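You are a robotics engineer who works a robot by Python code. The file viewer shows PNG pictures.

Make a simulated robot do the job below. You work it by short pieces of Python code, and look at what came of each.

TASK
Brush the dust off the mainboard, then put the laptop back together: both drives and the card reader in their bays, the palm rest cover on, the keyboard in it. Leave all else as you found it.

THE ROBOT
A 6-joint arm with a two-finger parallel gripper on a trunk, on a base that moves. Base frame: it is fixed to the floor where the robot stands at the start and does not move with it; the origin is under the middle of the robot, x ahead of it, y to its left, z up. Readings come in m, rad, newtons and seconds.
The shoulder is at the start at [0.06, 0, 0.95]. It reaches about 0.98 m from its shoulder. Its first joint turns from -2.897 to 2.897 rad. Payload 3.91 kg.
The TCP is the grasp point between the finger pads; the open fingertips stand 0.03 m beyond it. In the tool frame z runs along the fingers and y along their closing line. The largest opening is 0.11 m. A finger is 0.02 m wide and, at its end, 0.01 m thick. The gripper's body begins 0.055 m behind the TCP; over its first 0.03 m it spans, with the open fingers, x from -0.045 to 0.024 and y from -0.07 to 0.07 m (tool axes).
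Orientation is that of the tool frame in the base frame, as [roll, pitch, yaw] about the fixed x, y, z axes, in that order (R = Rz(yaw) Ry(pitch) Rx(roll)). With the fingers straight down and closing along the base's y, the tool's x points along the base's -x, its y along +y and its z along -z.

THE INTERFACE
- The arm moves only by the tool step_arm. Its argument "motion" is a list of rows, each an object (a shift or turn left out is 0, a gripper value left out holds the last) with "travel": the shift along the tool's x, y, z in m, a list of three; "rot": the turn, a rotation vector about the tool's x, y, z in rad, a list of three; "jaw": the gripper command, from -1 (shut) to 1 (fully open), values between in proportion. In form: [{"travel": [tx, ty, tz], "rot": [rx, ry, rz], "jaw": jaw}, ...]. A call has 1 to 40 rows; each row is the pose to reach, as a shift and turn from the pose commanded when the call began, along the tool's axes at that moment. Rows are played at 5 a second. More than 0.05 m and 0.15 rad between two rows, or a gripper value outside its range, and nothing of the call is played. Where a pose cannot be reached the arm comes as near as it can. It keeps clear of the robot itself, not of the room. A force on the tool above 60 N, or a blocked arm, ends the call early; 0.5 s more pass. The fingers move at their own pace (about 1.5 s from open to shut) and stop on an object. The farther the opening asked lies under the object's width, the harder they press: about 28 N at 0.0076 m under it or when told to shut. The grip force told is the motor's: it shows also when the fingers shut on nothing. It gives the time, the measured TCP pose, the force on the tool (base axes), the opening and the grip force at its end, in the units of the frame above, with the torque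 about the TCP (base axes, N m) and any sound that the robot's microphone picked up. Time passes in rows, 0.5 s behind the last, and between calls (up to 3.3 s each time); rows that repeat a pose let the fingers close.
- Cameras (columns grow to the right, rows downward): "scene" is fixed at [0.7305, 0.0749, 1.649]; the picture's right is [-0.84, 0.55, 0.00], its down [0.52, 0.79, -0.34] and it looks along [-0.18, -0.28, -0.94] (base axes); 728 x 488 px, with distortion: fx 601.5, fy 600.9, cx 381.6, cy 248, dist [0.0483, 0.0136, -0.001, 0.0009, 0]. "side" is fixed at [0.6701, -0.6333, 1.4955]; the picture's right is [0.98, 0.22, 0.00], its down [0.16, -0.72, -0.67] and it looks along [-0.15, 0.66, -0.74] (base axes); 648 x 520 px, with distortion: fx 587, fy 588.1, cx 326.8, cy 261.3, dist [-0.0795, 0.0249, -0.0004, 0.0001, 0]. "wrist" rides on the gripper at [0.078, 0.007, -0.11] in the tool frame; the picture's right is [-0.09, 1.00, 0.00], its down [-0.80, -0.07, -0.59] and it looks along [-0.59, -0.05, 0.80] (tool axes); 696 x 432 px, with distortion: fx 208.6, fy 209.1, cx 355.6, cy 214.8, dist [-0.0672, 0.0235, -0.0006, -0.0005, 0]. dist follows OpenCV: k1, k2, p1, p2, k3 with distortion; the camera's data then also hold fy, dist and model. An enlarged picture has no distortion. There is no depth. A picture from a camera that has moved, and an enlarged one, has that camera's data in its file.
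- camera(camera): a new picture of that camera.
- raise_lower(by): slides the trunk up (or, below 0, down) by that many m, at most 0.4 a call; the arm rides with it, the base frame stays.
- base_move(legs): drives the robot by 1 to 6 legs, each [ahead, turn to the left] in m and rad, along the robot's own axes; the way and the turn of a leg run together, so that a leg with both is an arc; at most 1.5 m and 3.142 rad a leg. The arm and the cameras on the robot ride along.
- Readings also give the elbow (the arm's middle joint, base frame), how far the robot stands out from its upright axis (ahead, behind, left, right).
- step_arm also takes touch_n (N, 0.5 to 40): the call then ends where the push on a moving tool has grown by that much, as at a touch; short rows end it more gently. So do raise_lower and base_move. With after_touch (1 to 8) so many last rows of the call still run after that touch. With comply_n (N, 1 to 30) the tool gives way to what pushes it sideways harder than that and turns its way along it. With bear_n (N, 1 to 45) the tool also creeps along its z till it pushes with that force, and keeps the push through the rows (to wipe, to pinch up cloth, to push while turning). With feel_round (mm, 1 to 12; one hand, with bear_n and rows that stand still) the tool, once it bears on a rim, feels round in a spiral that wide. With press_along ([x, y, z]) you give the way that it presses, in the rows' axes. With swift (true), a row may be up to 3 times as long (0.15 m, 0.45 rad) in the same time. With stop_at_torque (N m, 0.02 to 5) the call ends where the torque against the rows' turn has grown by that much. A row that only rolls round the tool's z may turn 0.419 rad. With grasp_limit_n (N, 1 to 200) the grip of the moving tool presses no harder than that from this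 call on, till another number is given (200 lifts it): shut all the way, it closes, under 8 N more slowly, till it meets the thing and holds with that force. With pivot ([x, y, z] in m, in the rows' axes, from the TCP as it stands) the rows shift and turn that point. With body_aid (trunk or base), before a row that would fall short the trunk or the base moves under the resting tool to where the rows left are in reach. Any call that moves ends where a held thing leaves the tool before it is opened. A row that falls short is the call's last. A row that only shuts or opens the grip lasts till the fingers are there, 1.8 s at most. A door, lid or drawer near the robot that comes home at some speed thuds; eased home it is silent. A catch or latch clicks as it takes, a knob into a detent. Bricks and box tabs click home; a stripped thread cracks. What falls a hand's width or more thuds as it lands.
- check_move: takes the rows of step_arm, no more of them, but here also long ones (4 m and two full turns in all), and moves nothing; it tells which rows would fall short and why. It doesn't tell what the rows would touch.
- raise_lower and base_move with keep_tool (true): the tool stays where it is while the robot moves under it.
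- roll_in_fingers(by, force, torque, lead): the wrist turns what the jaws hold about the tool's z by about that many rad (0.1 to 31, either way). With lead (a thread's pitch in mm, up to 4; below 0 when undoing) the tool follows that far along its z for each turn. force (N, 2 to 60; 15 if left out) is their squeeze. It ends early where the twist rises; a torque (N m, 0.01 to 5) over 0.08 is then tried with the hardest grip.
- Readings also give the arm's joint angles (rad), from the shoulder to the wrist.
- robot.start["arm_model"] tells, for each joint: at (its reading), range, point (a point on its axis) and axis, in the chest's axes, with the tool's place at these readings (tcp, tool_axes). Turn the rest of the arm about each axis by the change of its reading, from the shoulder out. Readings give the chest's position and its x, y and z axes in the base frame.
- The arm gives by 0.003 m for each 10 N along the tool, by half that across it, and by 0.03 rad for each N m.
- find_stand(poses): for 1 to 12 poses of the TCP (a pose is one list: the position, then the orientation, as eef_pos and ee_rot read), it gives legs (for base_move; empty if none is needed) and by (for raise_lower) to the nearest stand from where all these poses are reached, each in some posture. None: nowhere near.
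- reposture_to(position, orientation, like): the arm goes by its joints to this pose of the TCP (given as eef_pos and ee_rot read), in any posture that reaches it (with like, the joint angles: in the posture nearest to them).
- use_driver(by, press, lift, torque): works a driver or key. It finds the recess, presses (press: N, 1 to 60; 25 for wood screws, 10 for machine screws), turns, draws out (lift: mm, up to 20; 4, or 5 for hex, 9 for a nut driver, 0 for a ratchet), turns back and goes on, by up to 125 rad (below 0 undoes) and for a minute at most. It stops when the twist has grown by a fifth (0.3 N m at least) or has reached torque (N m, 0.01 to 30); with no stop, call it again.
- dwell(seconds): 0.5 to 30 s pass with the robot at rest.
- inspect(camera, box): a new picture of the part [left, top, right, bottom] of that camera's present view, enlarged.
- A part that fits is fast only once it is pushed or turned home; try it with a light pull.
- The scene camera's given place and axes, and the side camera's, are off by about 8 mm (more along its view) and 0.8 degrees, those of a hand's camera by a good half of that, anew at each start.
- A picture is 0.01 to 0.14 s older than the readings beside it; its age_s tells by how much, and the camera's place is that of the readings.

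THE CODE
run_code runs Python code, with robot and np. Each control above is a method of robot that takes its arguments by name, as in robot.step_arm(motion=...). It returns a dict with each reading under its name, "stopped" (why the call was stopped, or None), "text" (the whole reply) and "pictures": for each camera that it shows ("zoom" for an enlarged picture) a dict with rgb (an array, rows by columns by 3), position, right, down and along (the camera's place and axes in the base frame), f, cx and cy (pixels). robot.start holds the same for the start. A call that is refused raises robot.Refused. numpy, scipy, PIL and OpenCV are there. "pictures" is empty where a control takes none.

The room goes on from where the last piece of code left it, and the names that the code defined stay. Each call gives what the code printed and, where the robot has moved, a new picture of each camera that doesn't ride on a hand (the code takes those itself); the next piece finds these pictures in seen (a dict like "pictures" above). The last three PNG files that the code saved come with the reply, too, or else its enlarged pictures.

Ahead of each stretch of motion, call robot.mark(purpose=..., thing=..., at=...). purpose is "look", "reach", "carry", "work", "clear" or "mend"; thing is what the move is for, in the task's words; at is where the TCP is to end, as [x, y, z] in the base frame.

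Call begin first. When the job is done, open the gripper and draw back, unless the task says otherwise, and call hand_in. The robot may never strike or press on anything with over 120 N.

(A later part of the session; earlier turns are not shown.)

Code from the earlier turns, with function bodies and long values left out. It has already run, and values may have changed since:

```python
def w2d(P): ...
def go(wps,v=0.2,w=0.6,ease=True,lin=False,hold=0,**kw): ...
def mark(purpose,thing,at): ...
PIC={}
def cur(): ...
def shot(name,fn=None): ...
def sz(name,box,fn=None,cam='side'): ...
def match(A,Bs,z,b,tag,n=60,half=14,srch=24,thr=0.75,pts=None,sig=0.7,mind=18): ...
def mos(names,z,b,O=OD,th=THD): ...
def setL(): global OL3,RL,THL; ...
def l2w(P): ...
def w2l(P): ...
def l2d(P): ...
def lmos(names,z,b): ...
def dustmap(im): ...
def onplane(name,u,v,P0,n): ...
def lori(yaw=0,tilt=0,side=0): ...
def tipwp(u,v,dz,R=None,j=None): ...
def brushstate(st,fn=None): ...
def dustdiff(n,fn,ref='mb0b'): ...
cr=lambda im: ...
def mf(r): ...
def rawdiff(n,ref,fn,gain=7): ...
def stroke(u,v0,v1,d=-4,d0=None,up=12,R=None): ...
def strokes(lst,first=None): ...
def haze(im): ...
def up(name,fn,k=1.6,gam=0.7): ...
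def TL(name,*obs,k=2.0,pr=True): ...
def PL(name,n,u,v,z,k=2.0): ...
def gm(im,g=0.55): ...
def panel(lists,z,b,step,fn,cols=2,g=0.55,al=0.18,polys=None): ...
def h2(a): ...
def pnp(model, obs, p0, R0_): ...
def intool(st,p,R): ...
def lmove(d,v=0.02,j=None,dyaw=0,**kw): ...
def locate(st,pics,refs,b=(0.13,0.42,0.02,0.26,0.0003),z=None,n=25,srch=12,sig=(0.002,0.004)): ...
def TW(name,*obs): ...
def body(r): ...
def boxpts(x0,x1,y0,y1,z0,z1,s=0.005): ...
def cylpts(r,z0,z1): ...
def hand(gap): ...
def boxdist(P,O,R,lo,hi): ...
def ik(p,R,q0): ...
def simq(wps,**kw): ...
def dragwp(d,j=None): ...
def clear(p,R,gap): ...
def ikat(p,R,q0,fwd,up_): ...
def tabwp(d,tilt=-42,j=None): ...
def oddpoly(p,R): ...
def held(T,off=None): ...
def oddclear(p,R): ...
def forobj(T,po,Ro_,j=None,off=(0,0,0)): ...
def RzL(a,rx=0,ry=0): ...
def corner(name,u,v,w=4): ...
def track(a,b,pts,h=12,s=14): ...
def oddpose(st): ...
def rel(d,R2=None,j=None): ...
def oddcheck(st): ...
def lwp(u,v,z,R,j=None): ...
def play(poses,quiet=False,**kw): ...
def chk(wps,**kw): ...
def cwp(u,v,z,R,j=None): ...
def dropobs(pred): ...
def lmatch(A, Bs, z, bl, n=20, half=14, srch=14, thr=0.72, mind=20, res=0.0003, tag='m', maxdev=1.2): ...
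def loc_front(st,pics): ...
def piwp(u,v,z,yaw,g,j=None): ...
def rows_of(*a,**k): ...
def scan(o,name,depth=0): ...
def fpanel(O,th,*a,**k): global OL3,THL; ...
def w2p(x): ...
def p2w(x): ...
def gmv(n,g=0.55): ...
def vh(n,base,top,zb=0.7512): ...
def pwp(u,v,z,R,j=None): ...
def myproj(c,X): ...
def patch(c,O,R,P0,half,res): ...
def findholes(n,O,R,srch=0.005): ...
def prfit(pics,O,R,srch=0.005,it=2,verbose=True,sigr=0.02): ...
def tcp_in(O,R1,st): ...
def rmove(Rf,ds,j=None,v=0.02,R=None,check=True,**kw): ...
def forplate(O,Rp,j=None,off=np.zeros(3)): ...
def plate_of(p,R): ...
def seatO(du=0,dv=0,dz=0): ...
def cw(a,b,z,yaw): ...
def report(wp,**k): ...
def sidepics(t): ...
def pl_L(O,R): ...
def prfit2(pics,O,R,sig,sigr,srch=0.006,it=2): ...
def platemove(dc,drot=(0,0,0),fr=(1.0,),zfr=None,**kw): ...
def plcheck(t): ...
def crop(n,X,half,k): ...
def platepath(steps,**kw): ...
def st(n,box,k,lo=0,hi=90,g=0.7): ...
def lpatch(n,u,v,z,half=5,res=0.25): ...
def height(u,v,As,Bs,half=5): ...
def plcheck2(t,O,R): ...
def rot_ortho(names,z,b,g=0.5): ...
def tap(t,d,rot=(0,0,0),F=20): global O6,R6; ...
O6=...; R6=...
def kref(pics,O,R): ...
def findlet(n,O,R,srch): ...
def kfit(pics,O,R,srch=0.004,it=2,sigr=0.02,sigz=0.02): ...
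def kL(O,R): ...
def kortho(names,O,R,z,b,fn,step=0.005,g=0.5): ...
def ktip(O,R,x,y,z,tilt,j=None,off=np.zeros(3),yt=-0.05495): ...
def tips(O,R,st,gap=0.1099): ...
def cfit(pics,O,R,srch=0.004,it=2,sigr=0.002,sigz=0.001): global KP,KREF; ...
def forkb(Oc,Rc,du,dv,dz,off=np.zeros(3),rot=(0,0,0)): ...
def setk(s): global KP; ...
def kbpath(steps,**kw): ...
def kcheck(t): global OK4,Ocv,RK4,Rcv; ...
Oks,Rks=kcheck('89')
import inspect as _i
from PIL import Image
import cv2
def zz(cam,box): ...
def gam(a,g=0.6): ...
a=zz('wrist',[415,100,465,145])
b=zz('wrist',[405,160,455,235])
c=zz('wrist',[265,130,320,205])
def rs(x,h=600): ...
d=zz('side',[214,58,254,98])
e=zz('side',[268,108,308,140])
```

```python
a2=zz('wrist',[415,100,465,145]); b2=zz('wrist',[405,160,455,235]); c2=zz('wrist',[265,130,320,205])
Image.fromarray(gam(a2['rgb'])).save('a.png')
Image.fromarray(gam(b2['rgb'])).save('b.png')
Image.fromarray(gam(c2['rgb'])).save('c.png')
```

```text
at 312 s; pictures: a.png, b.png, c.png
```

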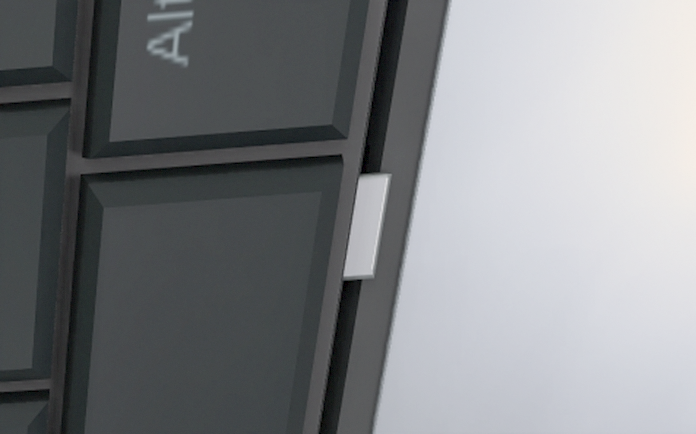

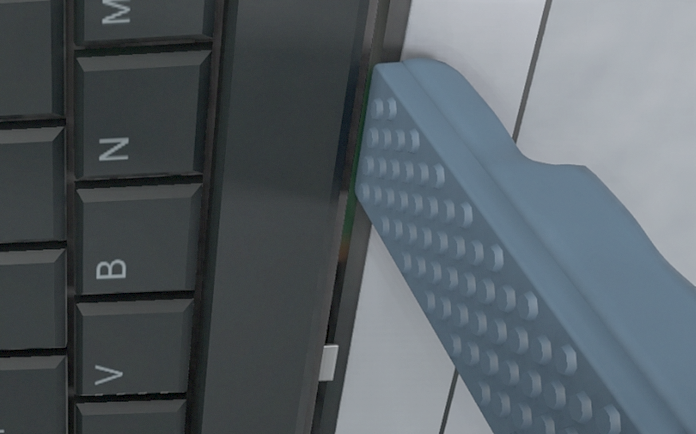

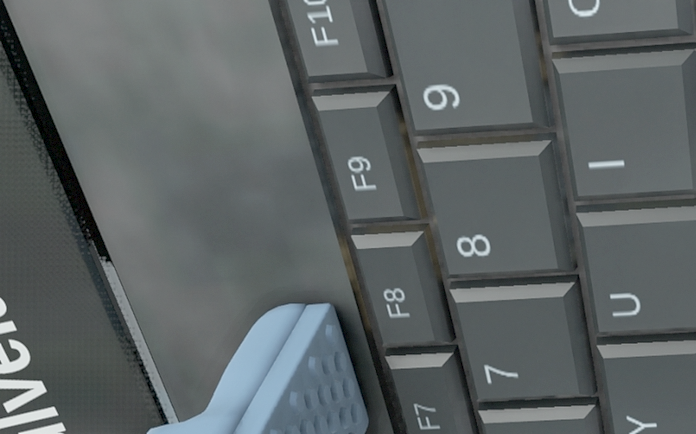

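```python
r=kbpath([((0,0.9,0),(0,0,0))],v=0.003,touch_n=4,lin=True)
r=robot.dwell(seconds=0.5); print(r['text'][-400:])
kcheck('94')
a3=zz('wrist',[415,100,465,145]); Image.fromarray(gam(a3['rgb'])).save('a.png')
```

```text
every row is in reach
t 313.2 cmd [0.3257 0.1918 0.81  ] [97.9 -0.1 -0.6] | fk [0.3256 0.1908 0.8109] [98.2  0.  -0.5] | read [0.3253 0.1911 0.8103] 
   F [ 0.1 -2.3  0.4] T [-0.03 -0.02  0.02] gap 0.1099 grip 0.0 q [-0.222, 0.993, 0.0, 1.536, -0.009, 0.606, -0.813] stop: None []
1]
finger_gap: 0.1099
grip_force: 0.0
joint angles: [-0.222, 0.993, 0.0, 1.538, -0.009, 0.606, -0.813]
elbow: [0.2978, 0.2595, 1.2973]
trunk travel left (down, up): [-0.535, 0.075]
robot x, y, heading: [0.2887, -0.1537, 1.363]
stands out: [0.712, 0.26, 0.263, 0.263]
chest position: [0.2891, -0.1537, 1.1099]
chest axes: [[0.2071, 0.9783, -0.0001], [-0.9783, 0.2071, -0.0001], [-0.0001, 0.0001, 1.0]]
29 obs med px 0.08
in hand (array([ 0.2 ,  0.05, 31.34]), array([2.11, 0.22, 0.33]))
4 obs med px 0.12
wrist: kb in tray [-0.26  0.98 -2.67] [-2.26  0.01  0.01]
75 obs med px 0.11
side:  kb in tray [ 0.29  0.53 -2.42] [-2.25 -0.    0.05]
at 314 s; pictures: scene, side, c.png, b.png, a.png
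```

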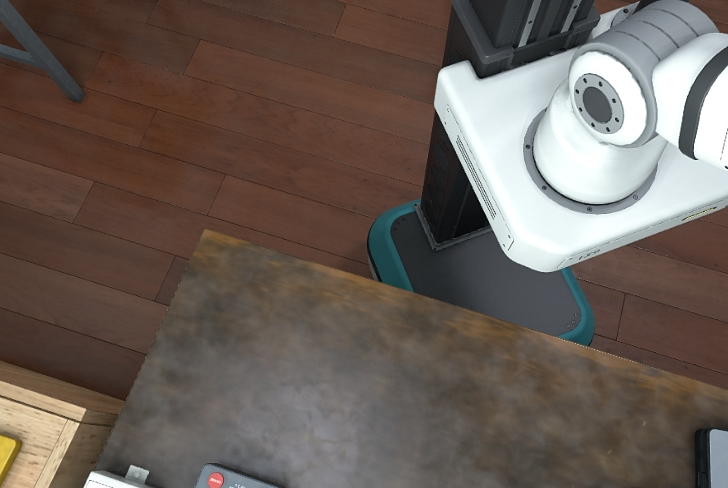

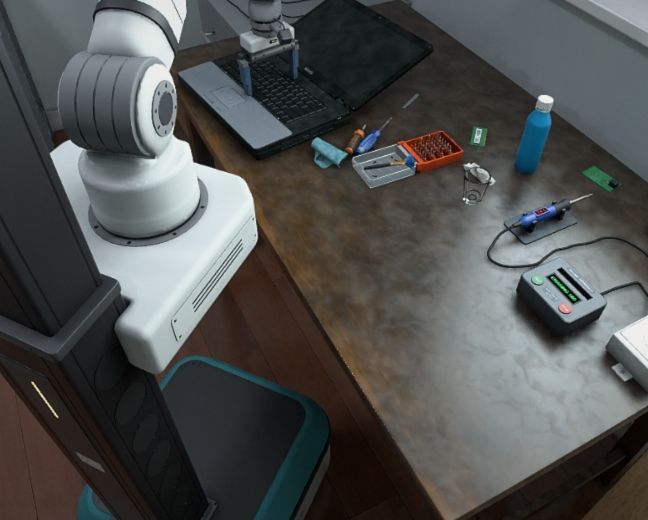

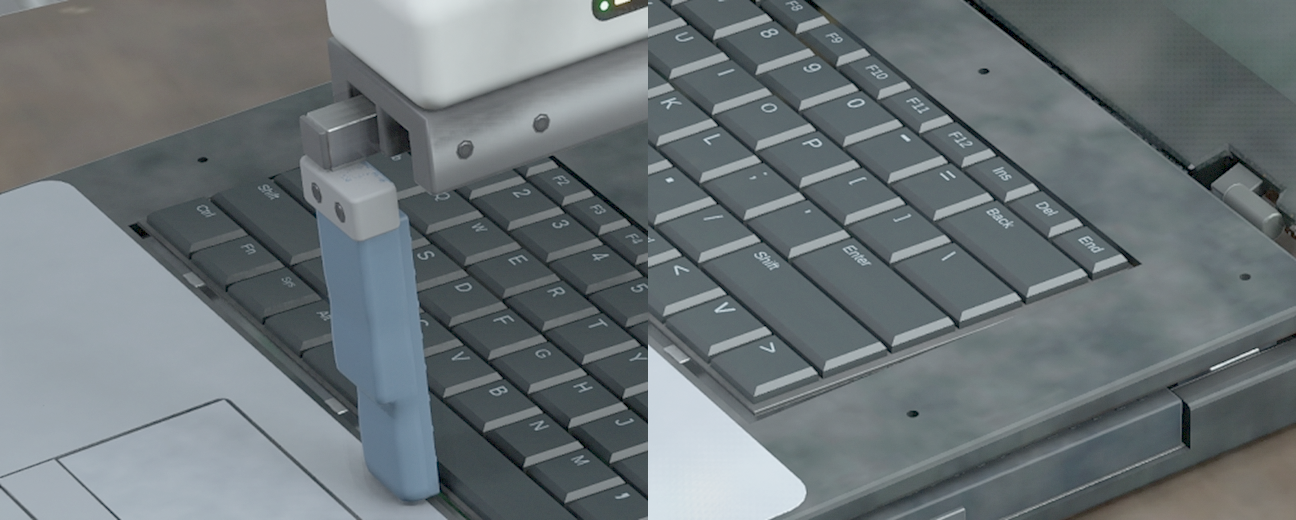

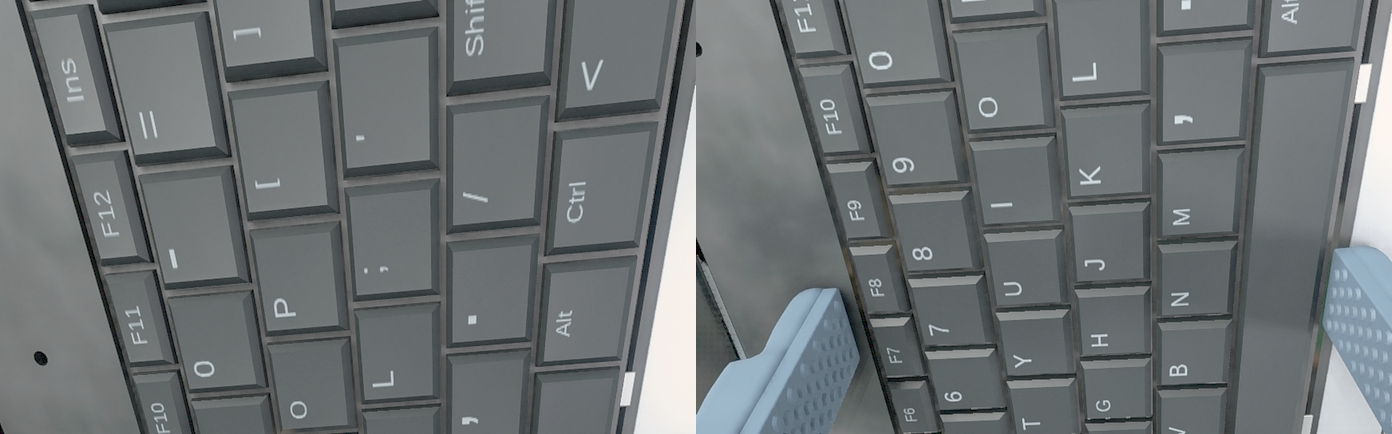

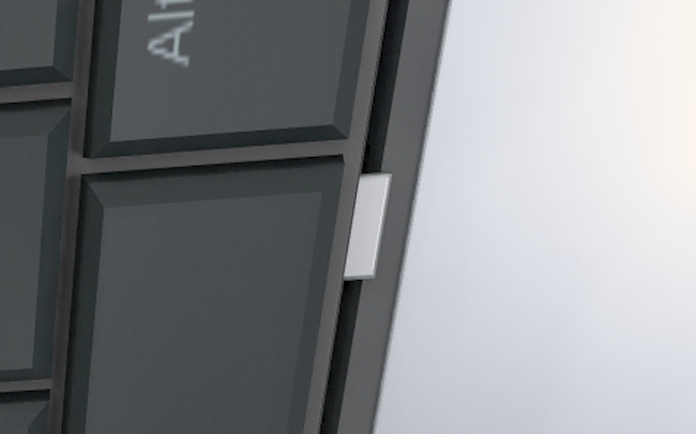

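```python
mark('clear','keyboard',(0.326,0.189,0.81))
r=kbpath([((0,-2.4,0.3),(0,0,0))],v=0.008,lin=True)
kcheck('95')
a3=zz('wrist',[415,100,465,145]); Image.fromarray(gam(a3['rgb'])).save('a.png')
```

```text
every row is in reach
t 314.7 cmd [0.3261 0.1894 0.8103] [97.9 -0.1 -0.6] | fk [0.3258 0.19   0.8115] [98.1  0.1 -0.6] | read [0.3259 0.1886 0.8123] 
   F [ 0.8 -0.4  0. ] T [-0.03 -0.02 -0.05] gap 0.1099 grip 0.1 q [-0.223, 0.99, 0.0, 1.541, -0.01, 0.602, -0.81] stop: None []
29 obs med px 0.08
in hand (array([ 0.03, -0.57, 32.69]), array([2.25, 0.27, 0.34]))
4 obs med px 0.12
wrist: kb in tray [-0.27  0.99 -2.71] [-2.29 -0.    0.01]
77 obs med px 0.12
side:  kb in tray [ 0.26  0.53 -2.44] [-2.25 -0.    0.05]
at 315 s; pictures: scene, side, c.png, b.png, a.png
```

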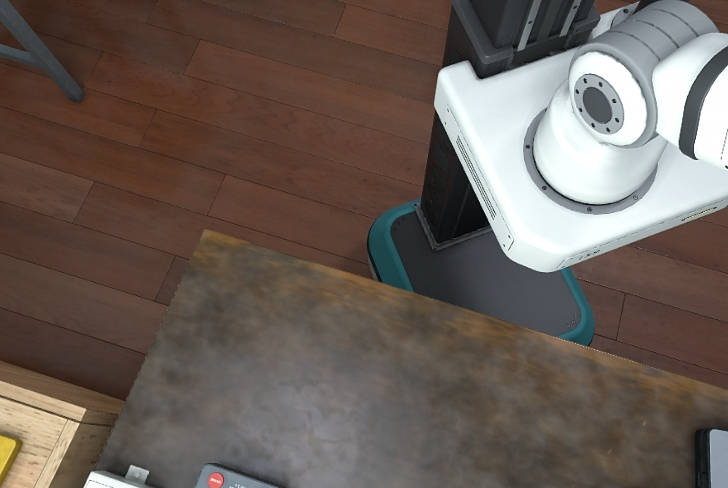

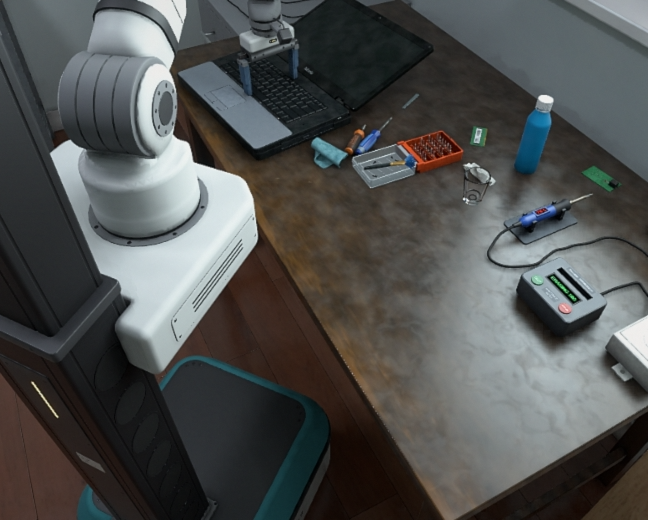

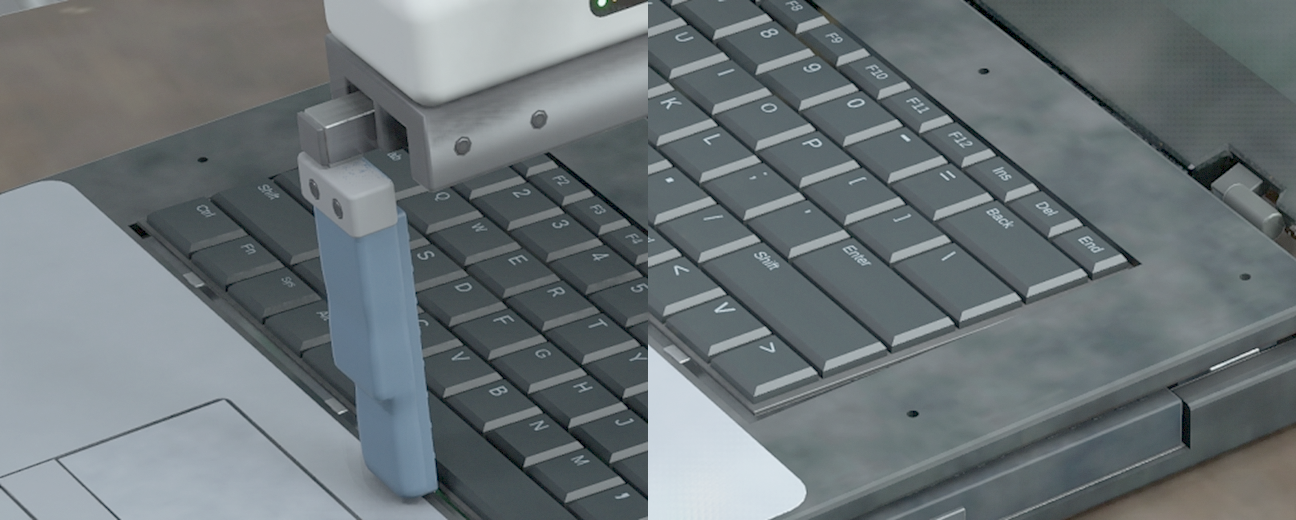

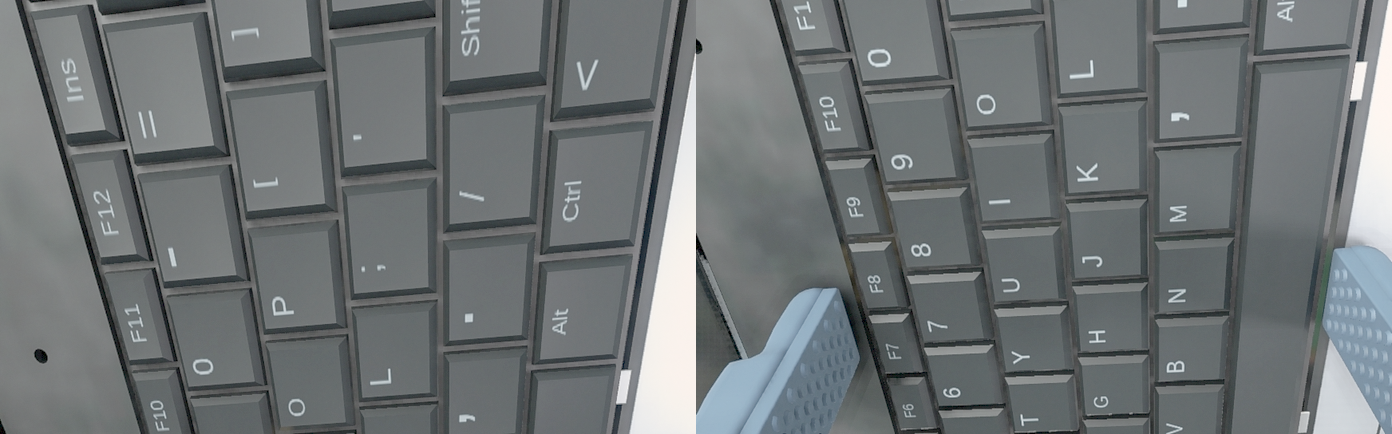

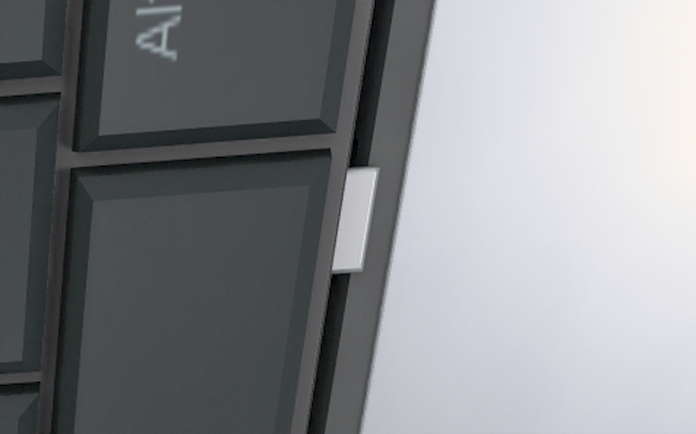

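```python
p0,R0=cur()
def cw(d,j,R=None,p=None):
    p=p0 if p is None else p
    return (w2d(p+R6@np.array(d)/1000),R0 if R is None else R,j)
print(np.round(RL.T@R6,3))
wps=[cw((0,-0.3,7),1),cw((0,-4,15),1),cw((0,-22,19),0),cw((0,-38,15),-1),cw((0,-40,8),-1)]
mark('reach','keyboard',wps[-1][0])
print(chk(wps))
r=go(wps,v=0.035,hold=2)
shot('v96')
d=zz('side',[214,48,284,118]); Image.fromarray(gam(d['rgb'])).save('b.png')
p=robot.camera(camera='wrist')['pictures']['wrist']
Image.fromarray(gam(p['rgb'])).resize((1392,864),Image.LANCZOS).save('w.png')
```

```text
[[ 1.     0.003 -0.001]
 [-0.003  1.    -0.011]
 [ 0.001  0.011  1.   ]]
every row is in reach
True
t 317.4 cmd [0.3314 0.1497 0.8179] [50.4  0.   0. ] | fk [0.3313 0.1487 0.8198] [50.7  0.1  0.1] | read [0.3308 0.1481 0.8194] 
   F [-0.4 -0.7  1.2] T [ 0.04 -0.    0.01] gap 0.0002 grip 20.4 q [-0.274, 0.927, 0.0, 1.662, -0.014, 0.545, -0.756] stop: None ['mean force: [-0.18, -0.06, -0.14]']
at 317 s; pictures: scene, side, b.png, w.png
```

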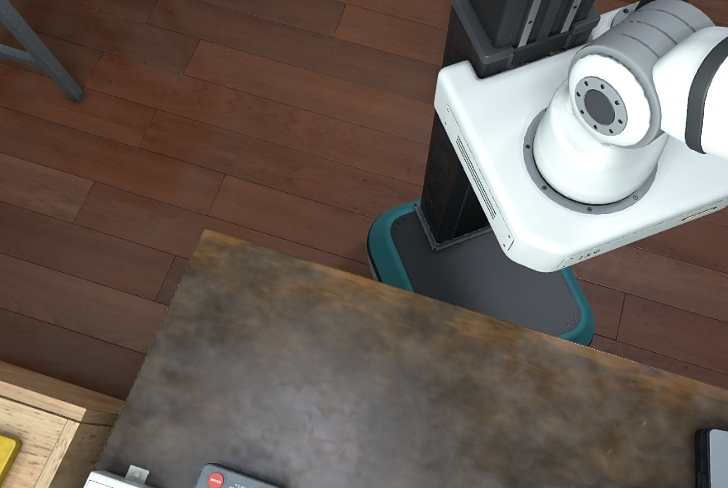

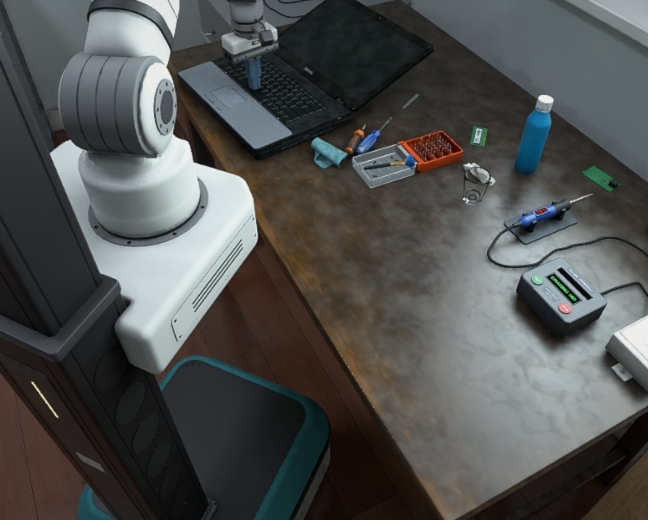

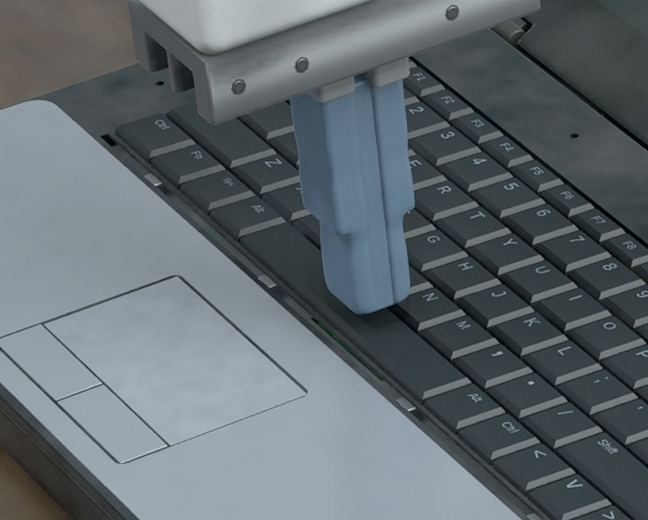

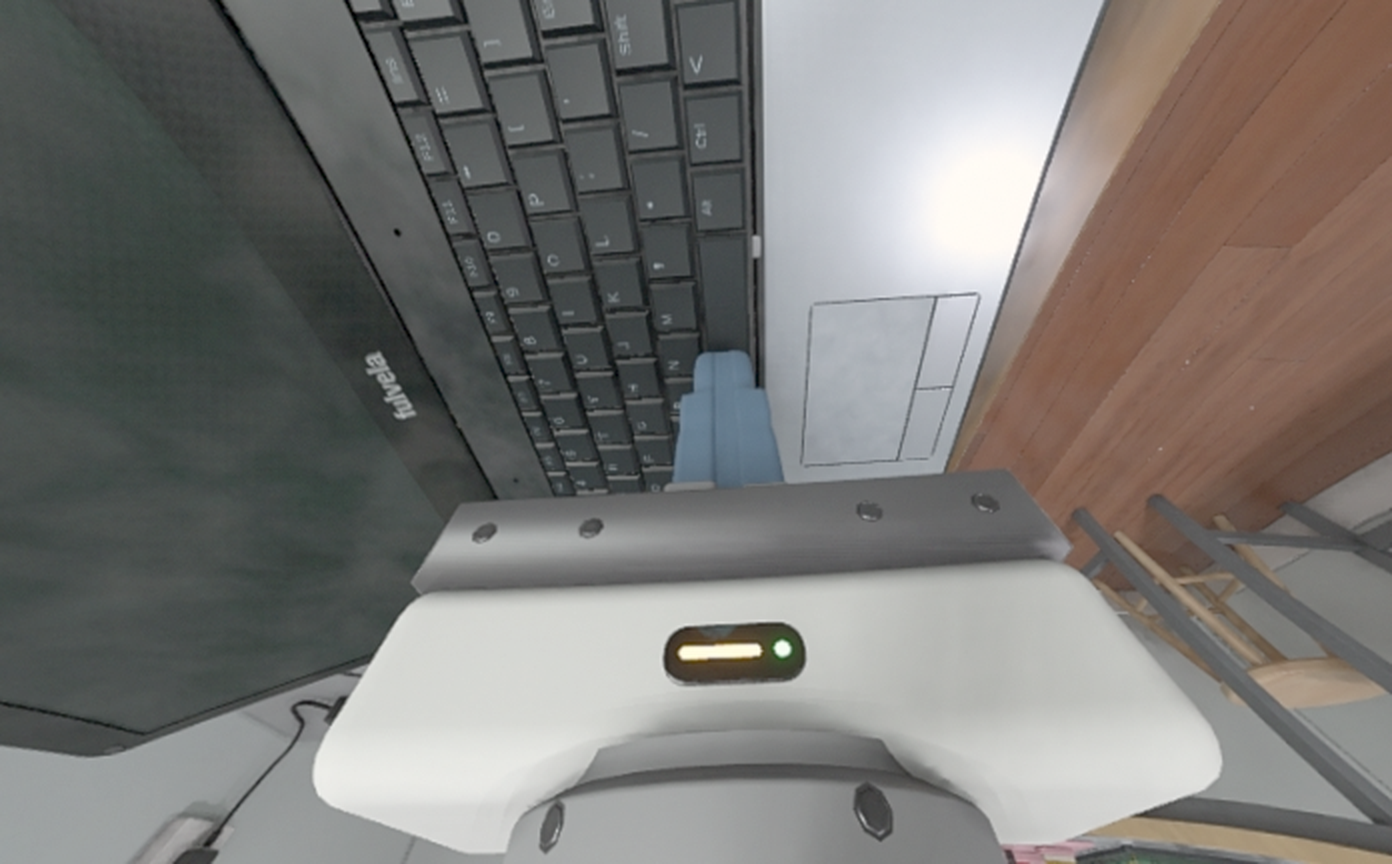

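```python
a4=zz('wrist',[358,108,398,138]); Image.fromarray(gam(a4['rgb'],0.5)).save('a.png')
b4=zz('wrist',[340,130,420,200]); Image.fromarray(gam(b4['rgb'],0.5)).save('b.png')
c4=zz('wrist',[340,0,420,70]); Image.fromarray(gam(c4['rgb'],0.5)).save('c.png')
```

```text
at 317 s; pictures: a.png, b.png, c.png
```

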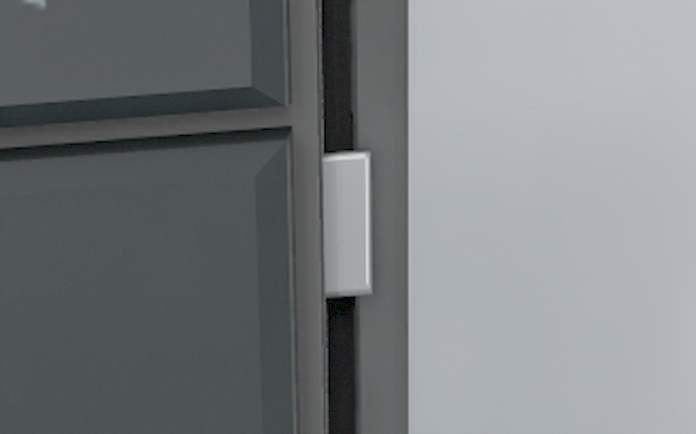

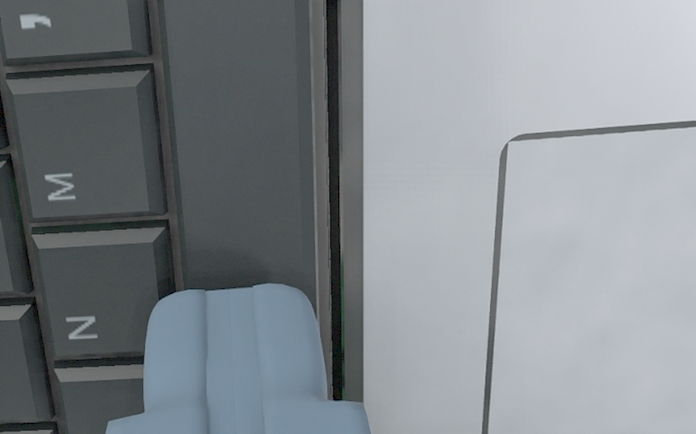

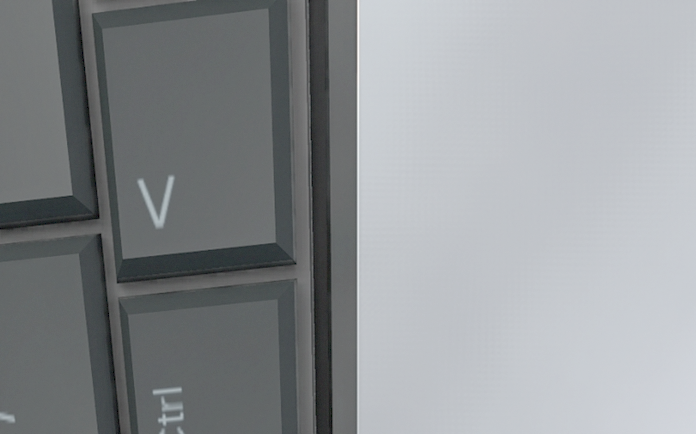

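```python
p0,R0=cur()
wps=[cw((0,0,-14),-1)]
mark('work','keyboard',wps[-1][0])
r=go(wps,v=0.008,lin=True,touch_n=14)
def kside(t,show=True):
    global Oks,Rks
    pics=[zz('side',b) for b in ([275,80,345,136],[205,42,275,98],[240,58,310,114])]
    return pics
pics=kside('97')
Image.fromarray(np.hstack([gam(pics[1]['rgb']),gam(pics[0]['rgb'])])).save('c.png')
a4=zz('wrist',[358,108,398,138]); Image.fromarray(gam(a4['rgb'],0.5)).save('a.png')
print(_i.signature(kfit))
out=kfit(pics,Oks,Rks,6)
print(type(out),len(out))
```

```text
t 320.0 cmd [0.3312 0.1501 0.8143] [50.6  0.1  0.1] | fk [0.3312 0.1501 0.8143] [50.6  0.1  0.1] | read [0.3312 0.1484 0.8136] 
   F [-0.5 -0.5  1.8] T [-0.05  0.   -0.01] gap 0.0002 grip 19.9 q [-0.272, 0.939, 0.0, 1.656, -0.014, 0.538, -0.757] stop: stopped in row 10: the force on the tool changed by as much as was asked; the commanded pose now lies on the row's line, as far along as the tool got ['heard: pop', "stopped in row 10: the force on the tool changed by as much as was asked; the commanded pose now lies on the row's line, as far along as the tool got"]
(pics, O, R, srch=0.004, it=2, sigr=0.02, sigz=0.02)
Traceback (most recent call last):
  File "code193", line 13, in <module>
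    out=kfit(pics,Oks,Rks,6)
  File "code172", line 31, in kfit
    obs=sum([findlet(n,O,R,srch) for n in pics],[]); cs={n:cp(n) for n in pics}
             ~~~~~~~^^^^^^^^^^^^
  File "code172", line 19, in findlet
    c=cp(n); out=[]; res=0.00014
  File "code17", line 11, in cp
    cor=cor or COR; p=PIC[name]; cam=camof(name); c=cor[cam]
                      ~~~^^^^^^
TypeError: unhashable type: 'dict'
at 320 s; pictures: scene, side, c.png, a.png
```

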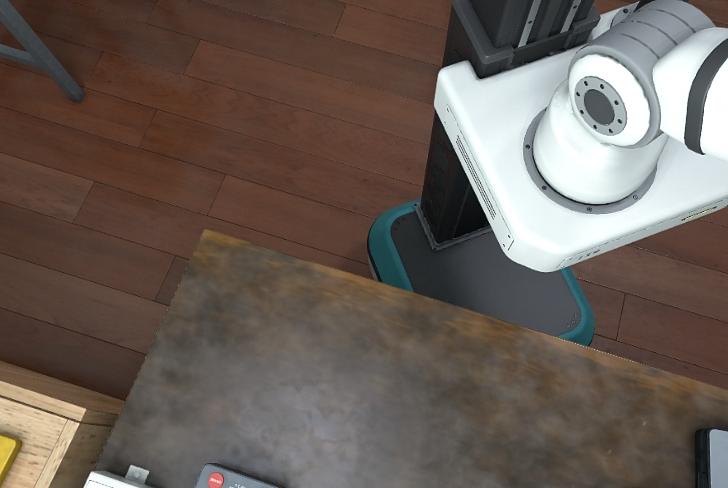

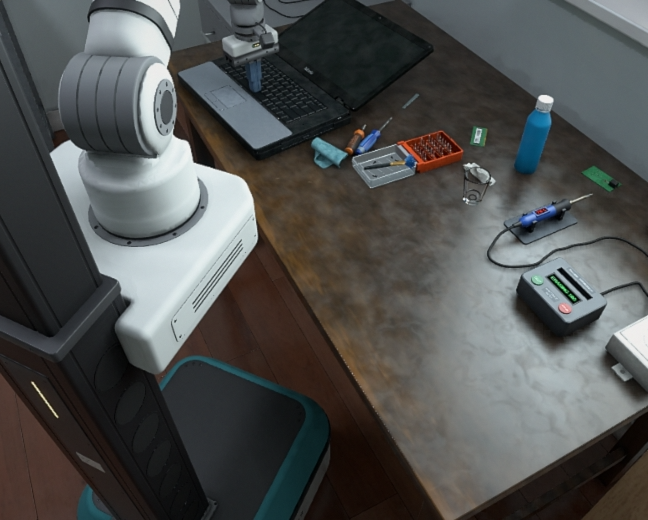

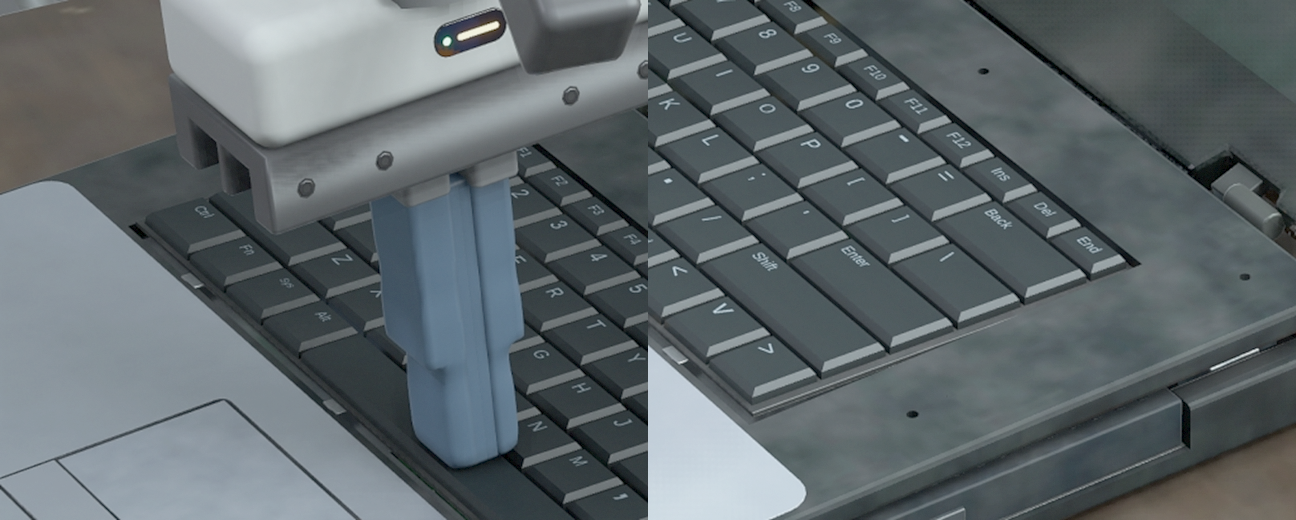

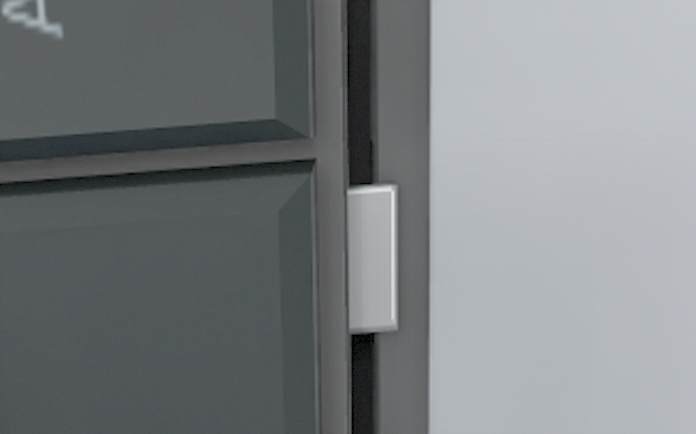

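```python
print(r['text'])
print([k for k in r.keys()])
print(r.get('heard'), r.get('sound'))
def kside(t):
    global Oks,Rks
    names=[]
    for s,b in zip('abc',([275,80,345,136],[205,42,275,98],[240,58,310,114])):
        n='s'+t+s; sz(n,b); names.append(n)
    out=kfit(names,Oks,Rks,0.004)
    Oks,Rks=out[0],out[1]
    from scipy.spatial.transform import Rotation as Rot
    print('side: kb in tray',np.round(R6.T@(Oks-O6)*1000-[192.3,158.55,8.75],2),np.round(np.degrees(Rot.from_matrix(R6.T@Rks).as_rotvec()),2))
    return names
print([k for k in PIC.keys()][-30:])
try:
    kside('97')
except Exception as e:
    import traceback; traceback.print_exc()
```

```text
t: 320.0
eef_pos: [0.2655, 0.4744, 0.8136]
ee_rot: [-3.132, 0.002, -0.74]
wrist_force: [-0.7, 0.1, 1.8]
ft_torque: [-0.03, 0.04, -0.01]
finger_gap: 0.0002
grip_force: 19.9
joint angles: [-0.272, 0.939, 0.0, 1.656, -0.014, 0.538, -0.757]
elbow: [0.2776, 0.251, 1.3181]
joints allow a turn about the tool's z of: [3.665, -2.269]
trunk travel left (down, up): [-0.535, 0.075]
robot x, y, heading: [0.2887, -0.1536, 1.363]
stands out: [0.671, 0.26, 0.263, 0.263]
chest position: [0.2891, -0.1537, 1.1098]
chest axes: [[0.2072, 0.9783, -0.0001], [-0.9783, 0.2072, 0.0], [0.0, 0.0001, 1.0]]
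heard: pop
stopped in row 10: the force on the tool changed by as much as was asked; the commanded pose now lies on the row's line, as far along as the tool got
['stopped', 'text', 't', 'eef_pos', 'ee_rot', 'wrist_force', 'ft_torque', 'finger_gap', 'grip_force', 'joint angles', 'elbow', "joints allow a turn about the tool's z of", 'trunk travel left (down, up)', 'robot x, y, heading', 'stands out', 'chest position', 'chest axes', 'heard', 'stopped in row 10', 'pictures']
pop None
['v91_r', 'si_91_k', 'si_91_l', 'si_91_m', 'v92', 'v93', 'v93_a', 'v93_b', 'v93_t', 'v93_r', 'si_93_k', 'si_93_l', 'si_93_m', 'v94', 'v94_a', 'v94_b', 'v94_t', 'v94_r', 'si_94_k', 'si_94_l', 'si_94_m', 'v95', 'v95_a', 'v95_b', 'v95_t', 'v95_r', 'si_95_k', 'si_95_l', 'si_95_m', 'v96']
0 obs med px nan
side: kb in tray [ 0.43 -0.83  2.95] [ 0.11  0.11 -0.09]
at 320 s; pictures: 895_zoom.png, 896_zoom.png, 897_zoom.png
```

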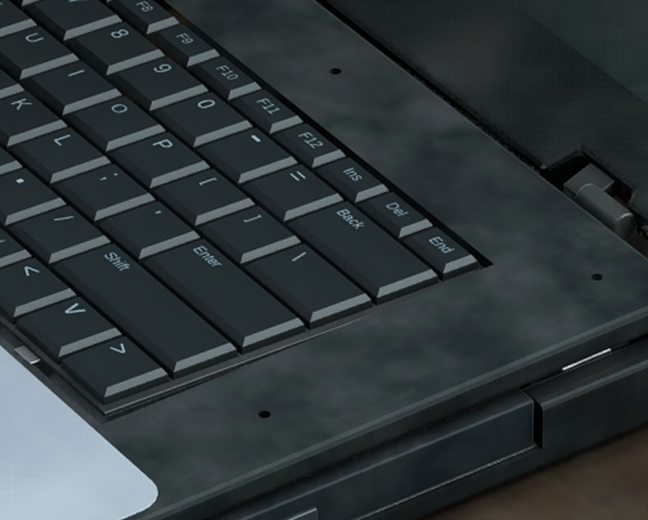

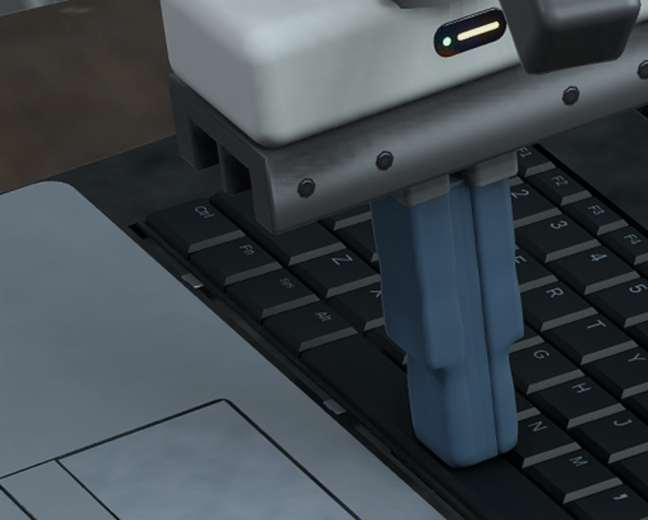

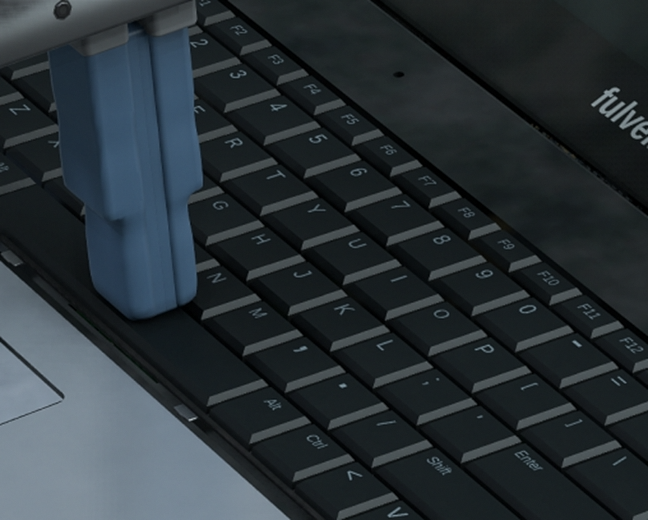

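```python
from scipy.spatial.transform import Rotation as Rot
def kguess(d,rx):
    return O6+R6@((np.array([192.3,158.55,8.75])+d)/1000), R6@Rot.from_rotvec(np.radians([rx,0,0])).as_matrix()
def kside(t,g=None):
    global Oks,Rks
    if g is not None: Oks,Rks=g
    names=[]
    for s,b in zip('klm',([275,80,345,136],[205,42,275,98],[240,58,310,114])):
        n='si_'+t+'_'+s; sz(n,b); names.append(n)
    out=kfit(names,Oks,Rks,0.004)
    Oks,Rks=out[0],out[1]
    print('side: kb in tray',np.round(R6.T@(Oks-O6)*1000-[192.3,158.55,8.75],2),np.round(np.degrees(Rot.from_matrix(R6.T@Rks).as_rotvec()),2))
    return names
kside('97',kguess([0.2,0.3,-2.4],-2.25))
d1=zz('side',[172,62,232,122]); d2=zz('side',[215,105,285,165]); d3=zz('side',[275,100,360,160])
Image.fromarray(np.hstack([gam(d1['rgb']),gam(d2['rgb'])])).save('a.png')
Image.fromarray(gam(d3['rgb'])).save('b.png')
# difference to before the press
A=PIC['si_95_k']['rgb'].astype(float); B=PIC['si_97_k']['rgb'].astype(float)
Image.fromarray(np.clip(128+3*(B-A),0,255).astype(np.uint8)).save('c.png')
```

```text
60 obs med px 0.11
side: kb in tray [ 0.2   0.09 -2.52] [-2.21 -0.01  0.07]
at 320 s; pictures: a.png, b.png, c.png
```

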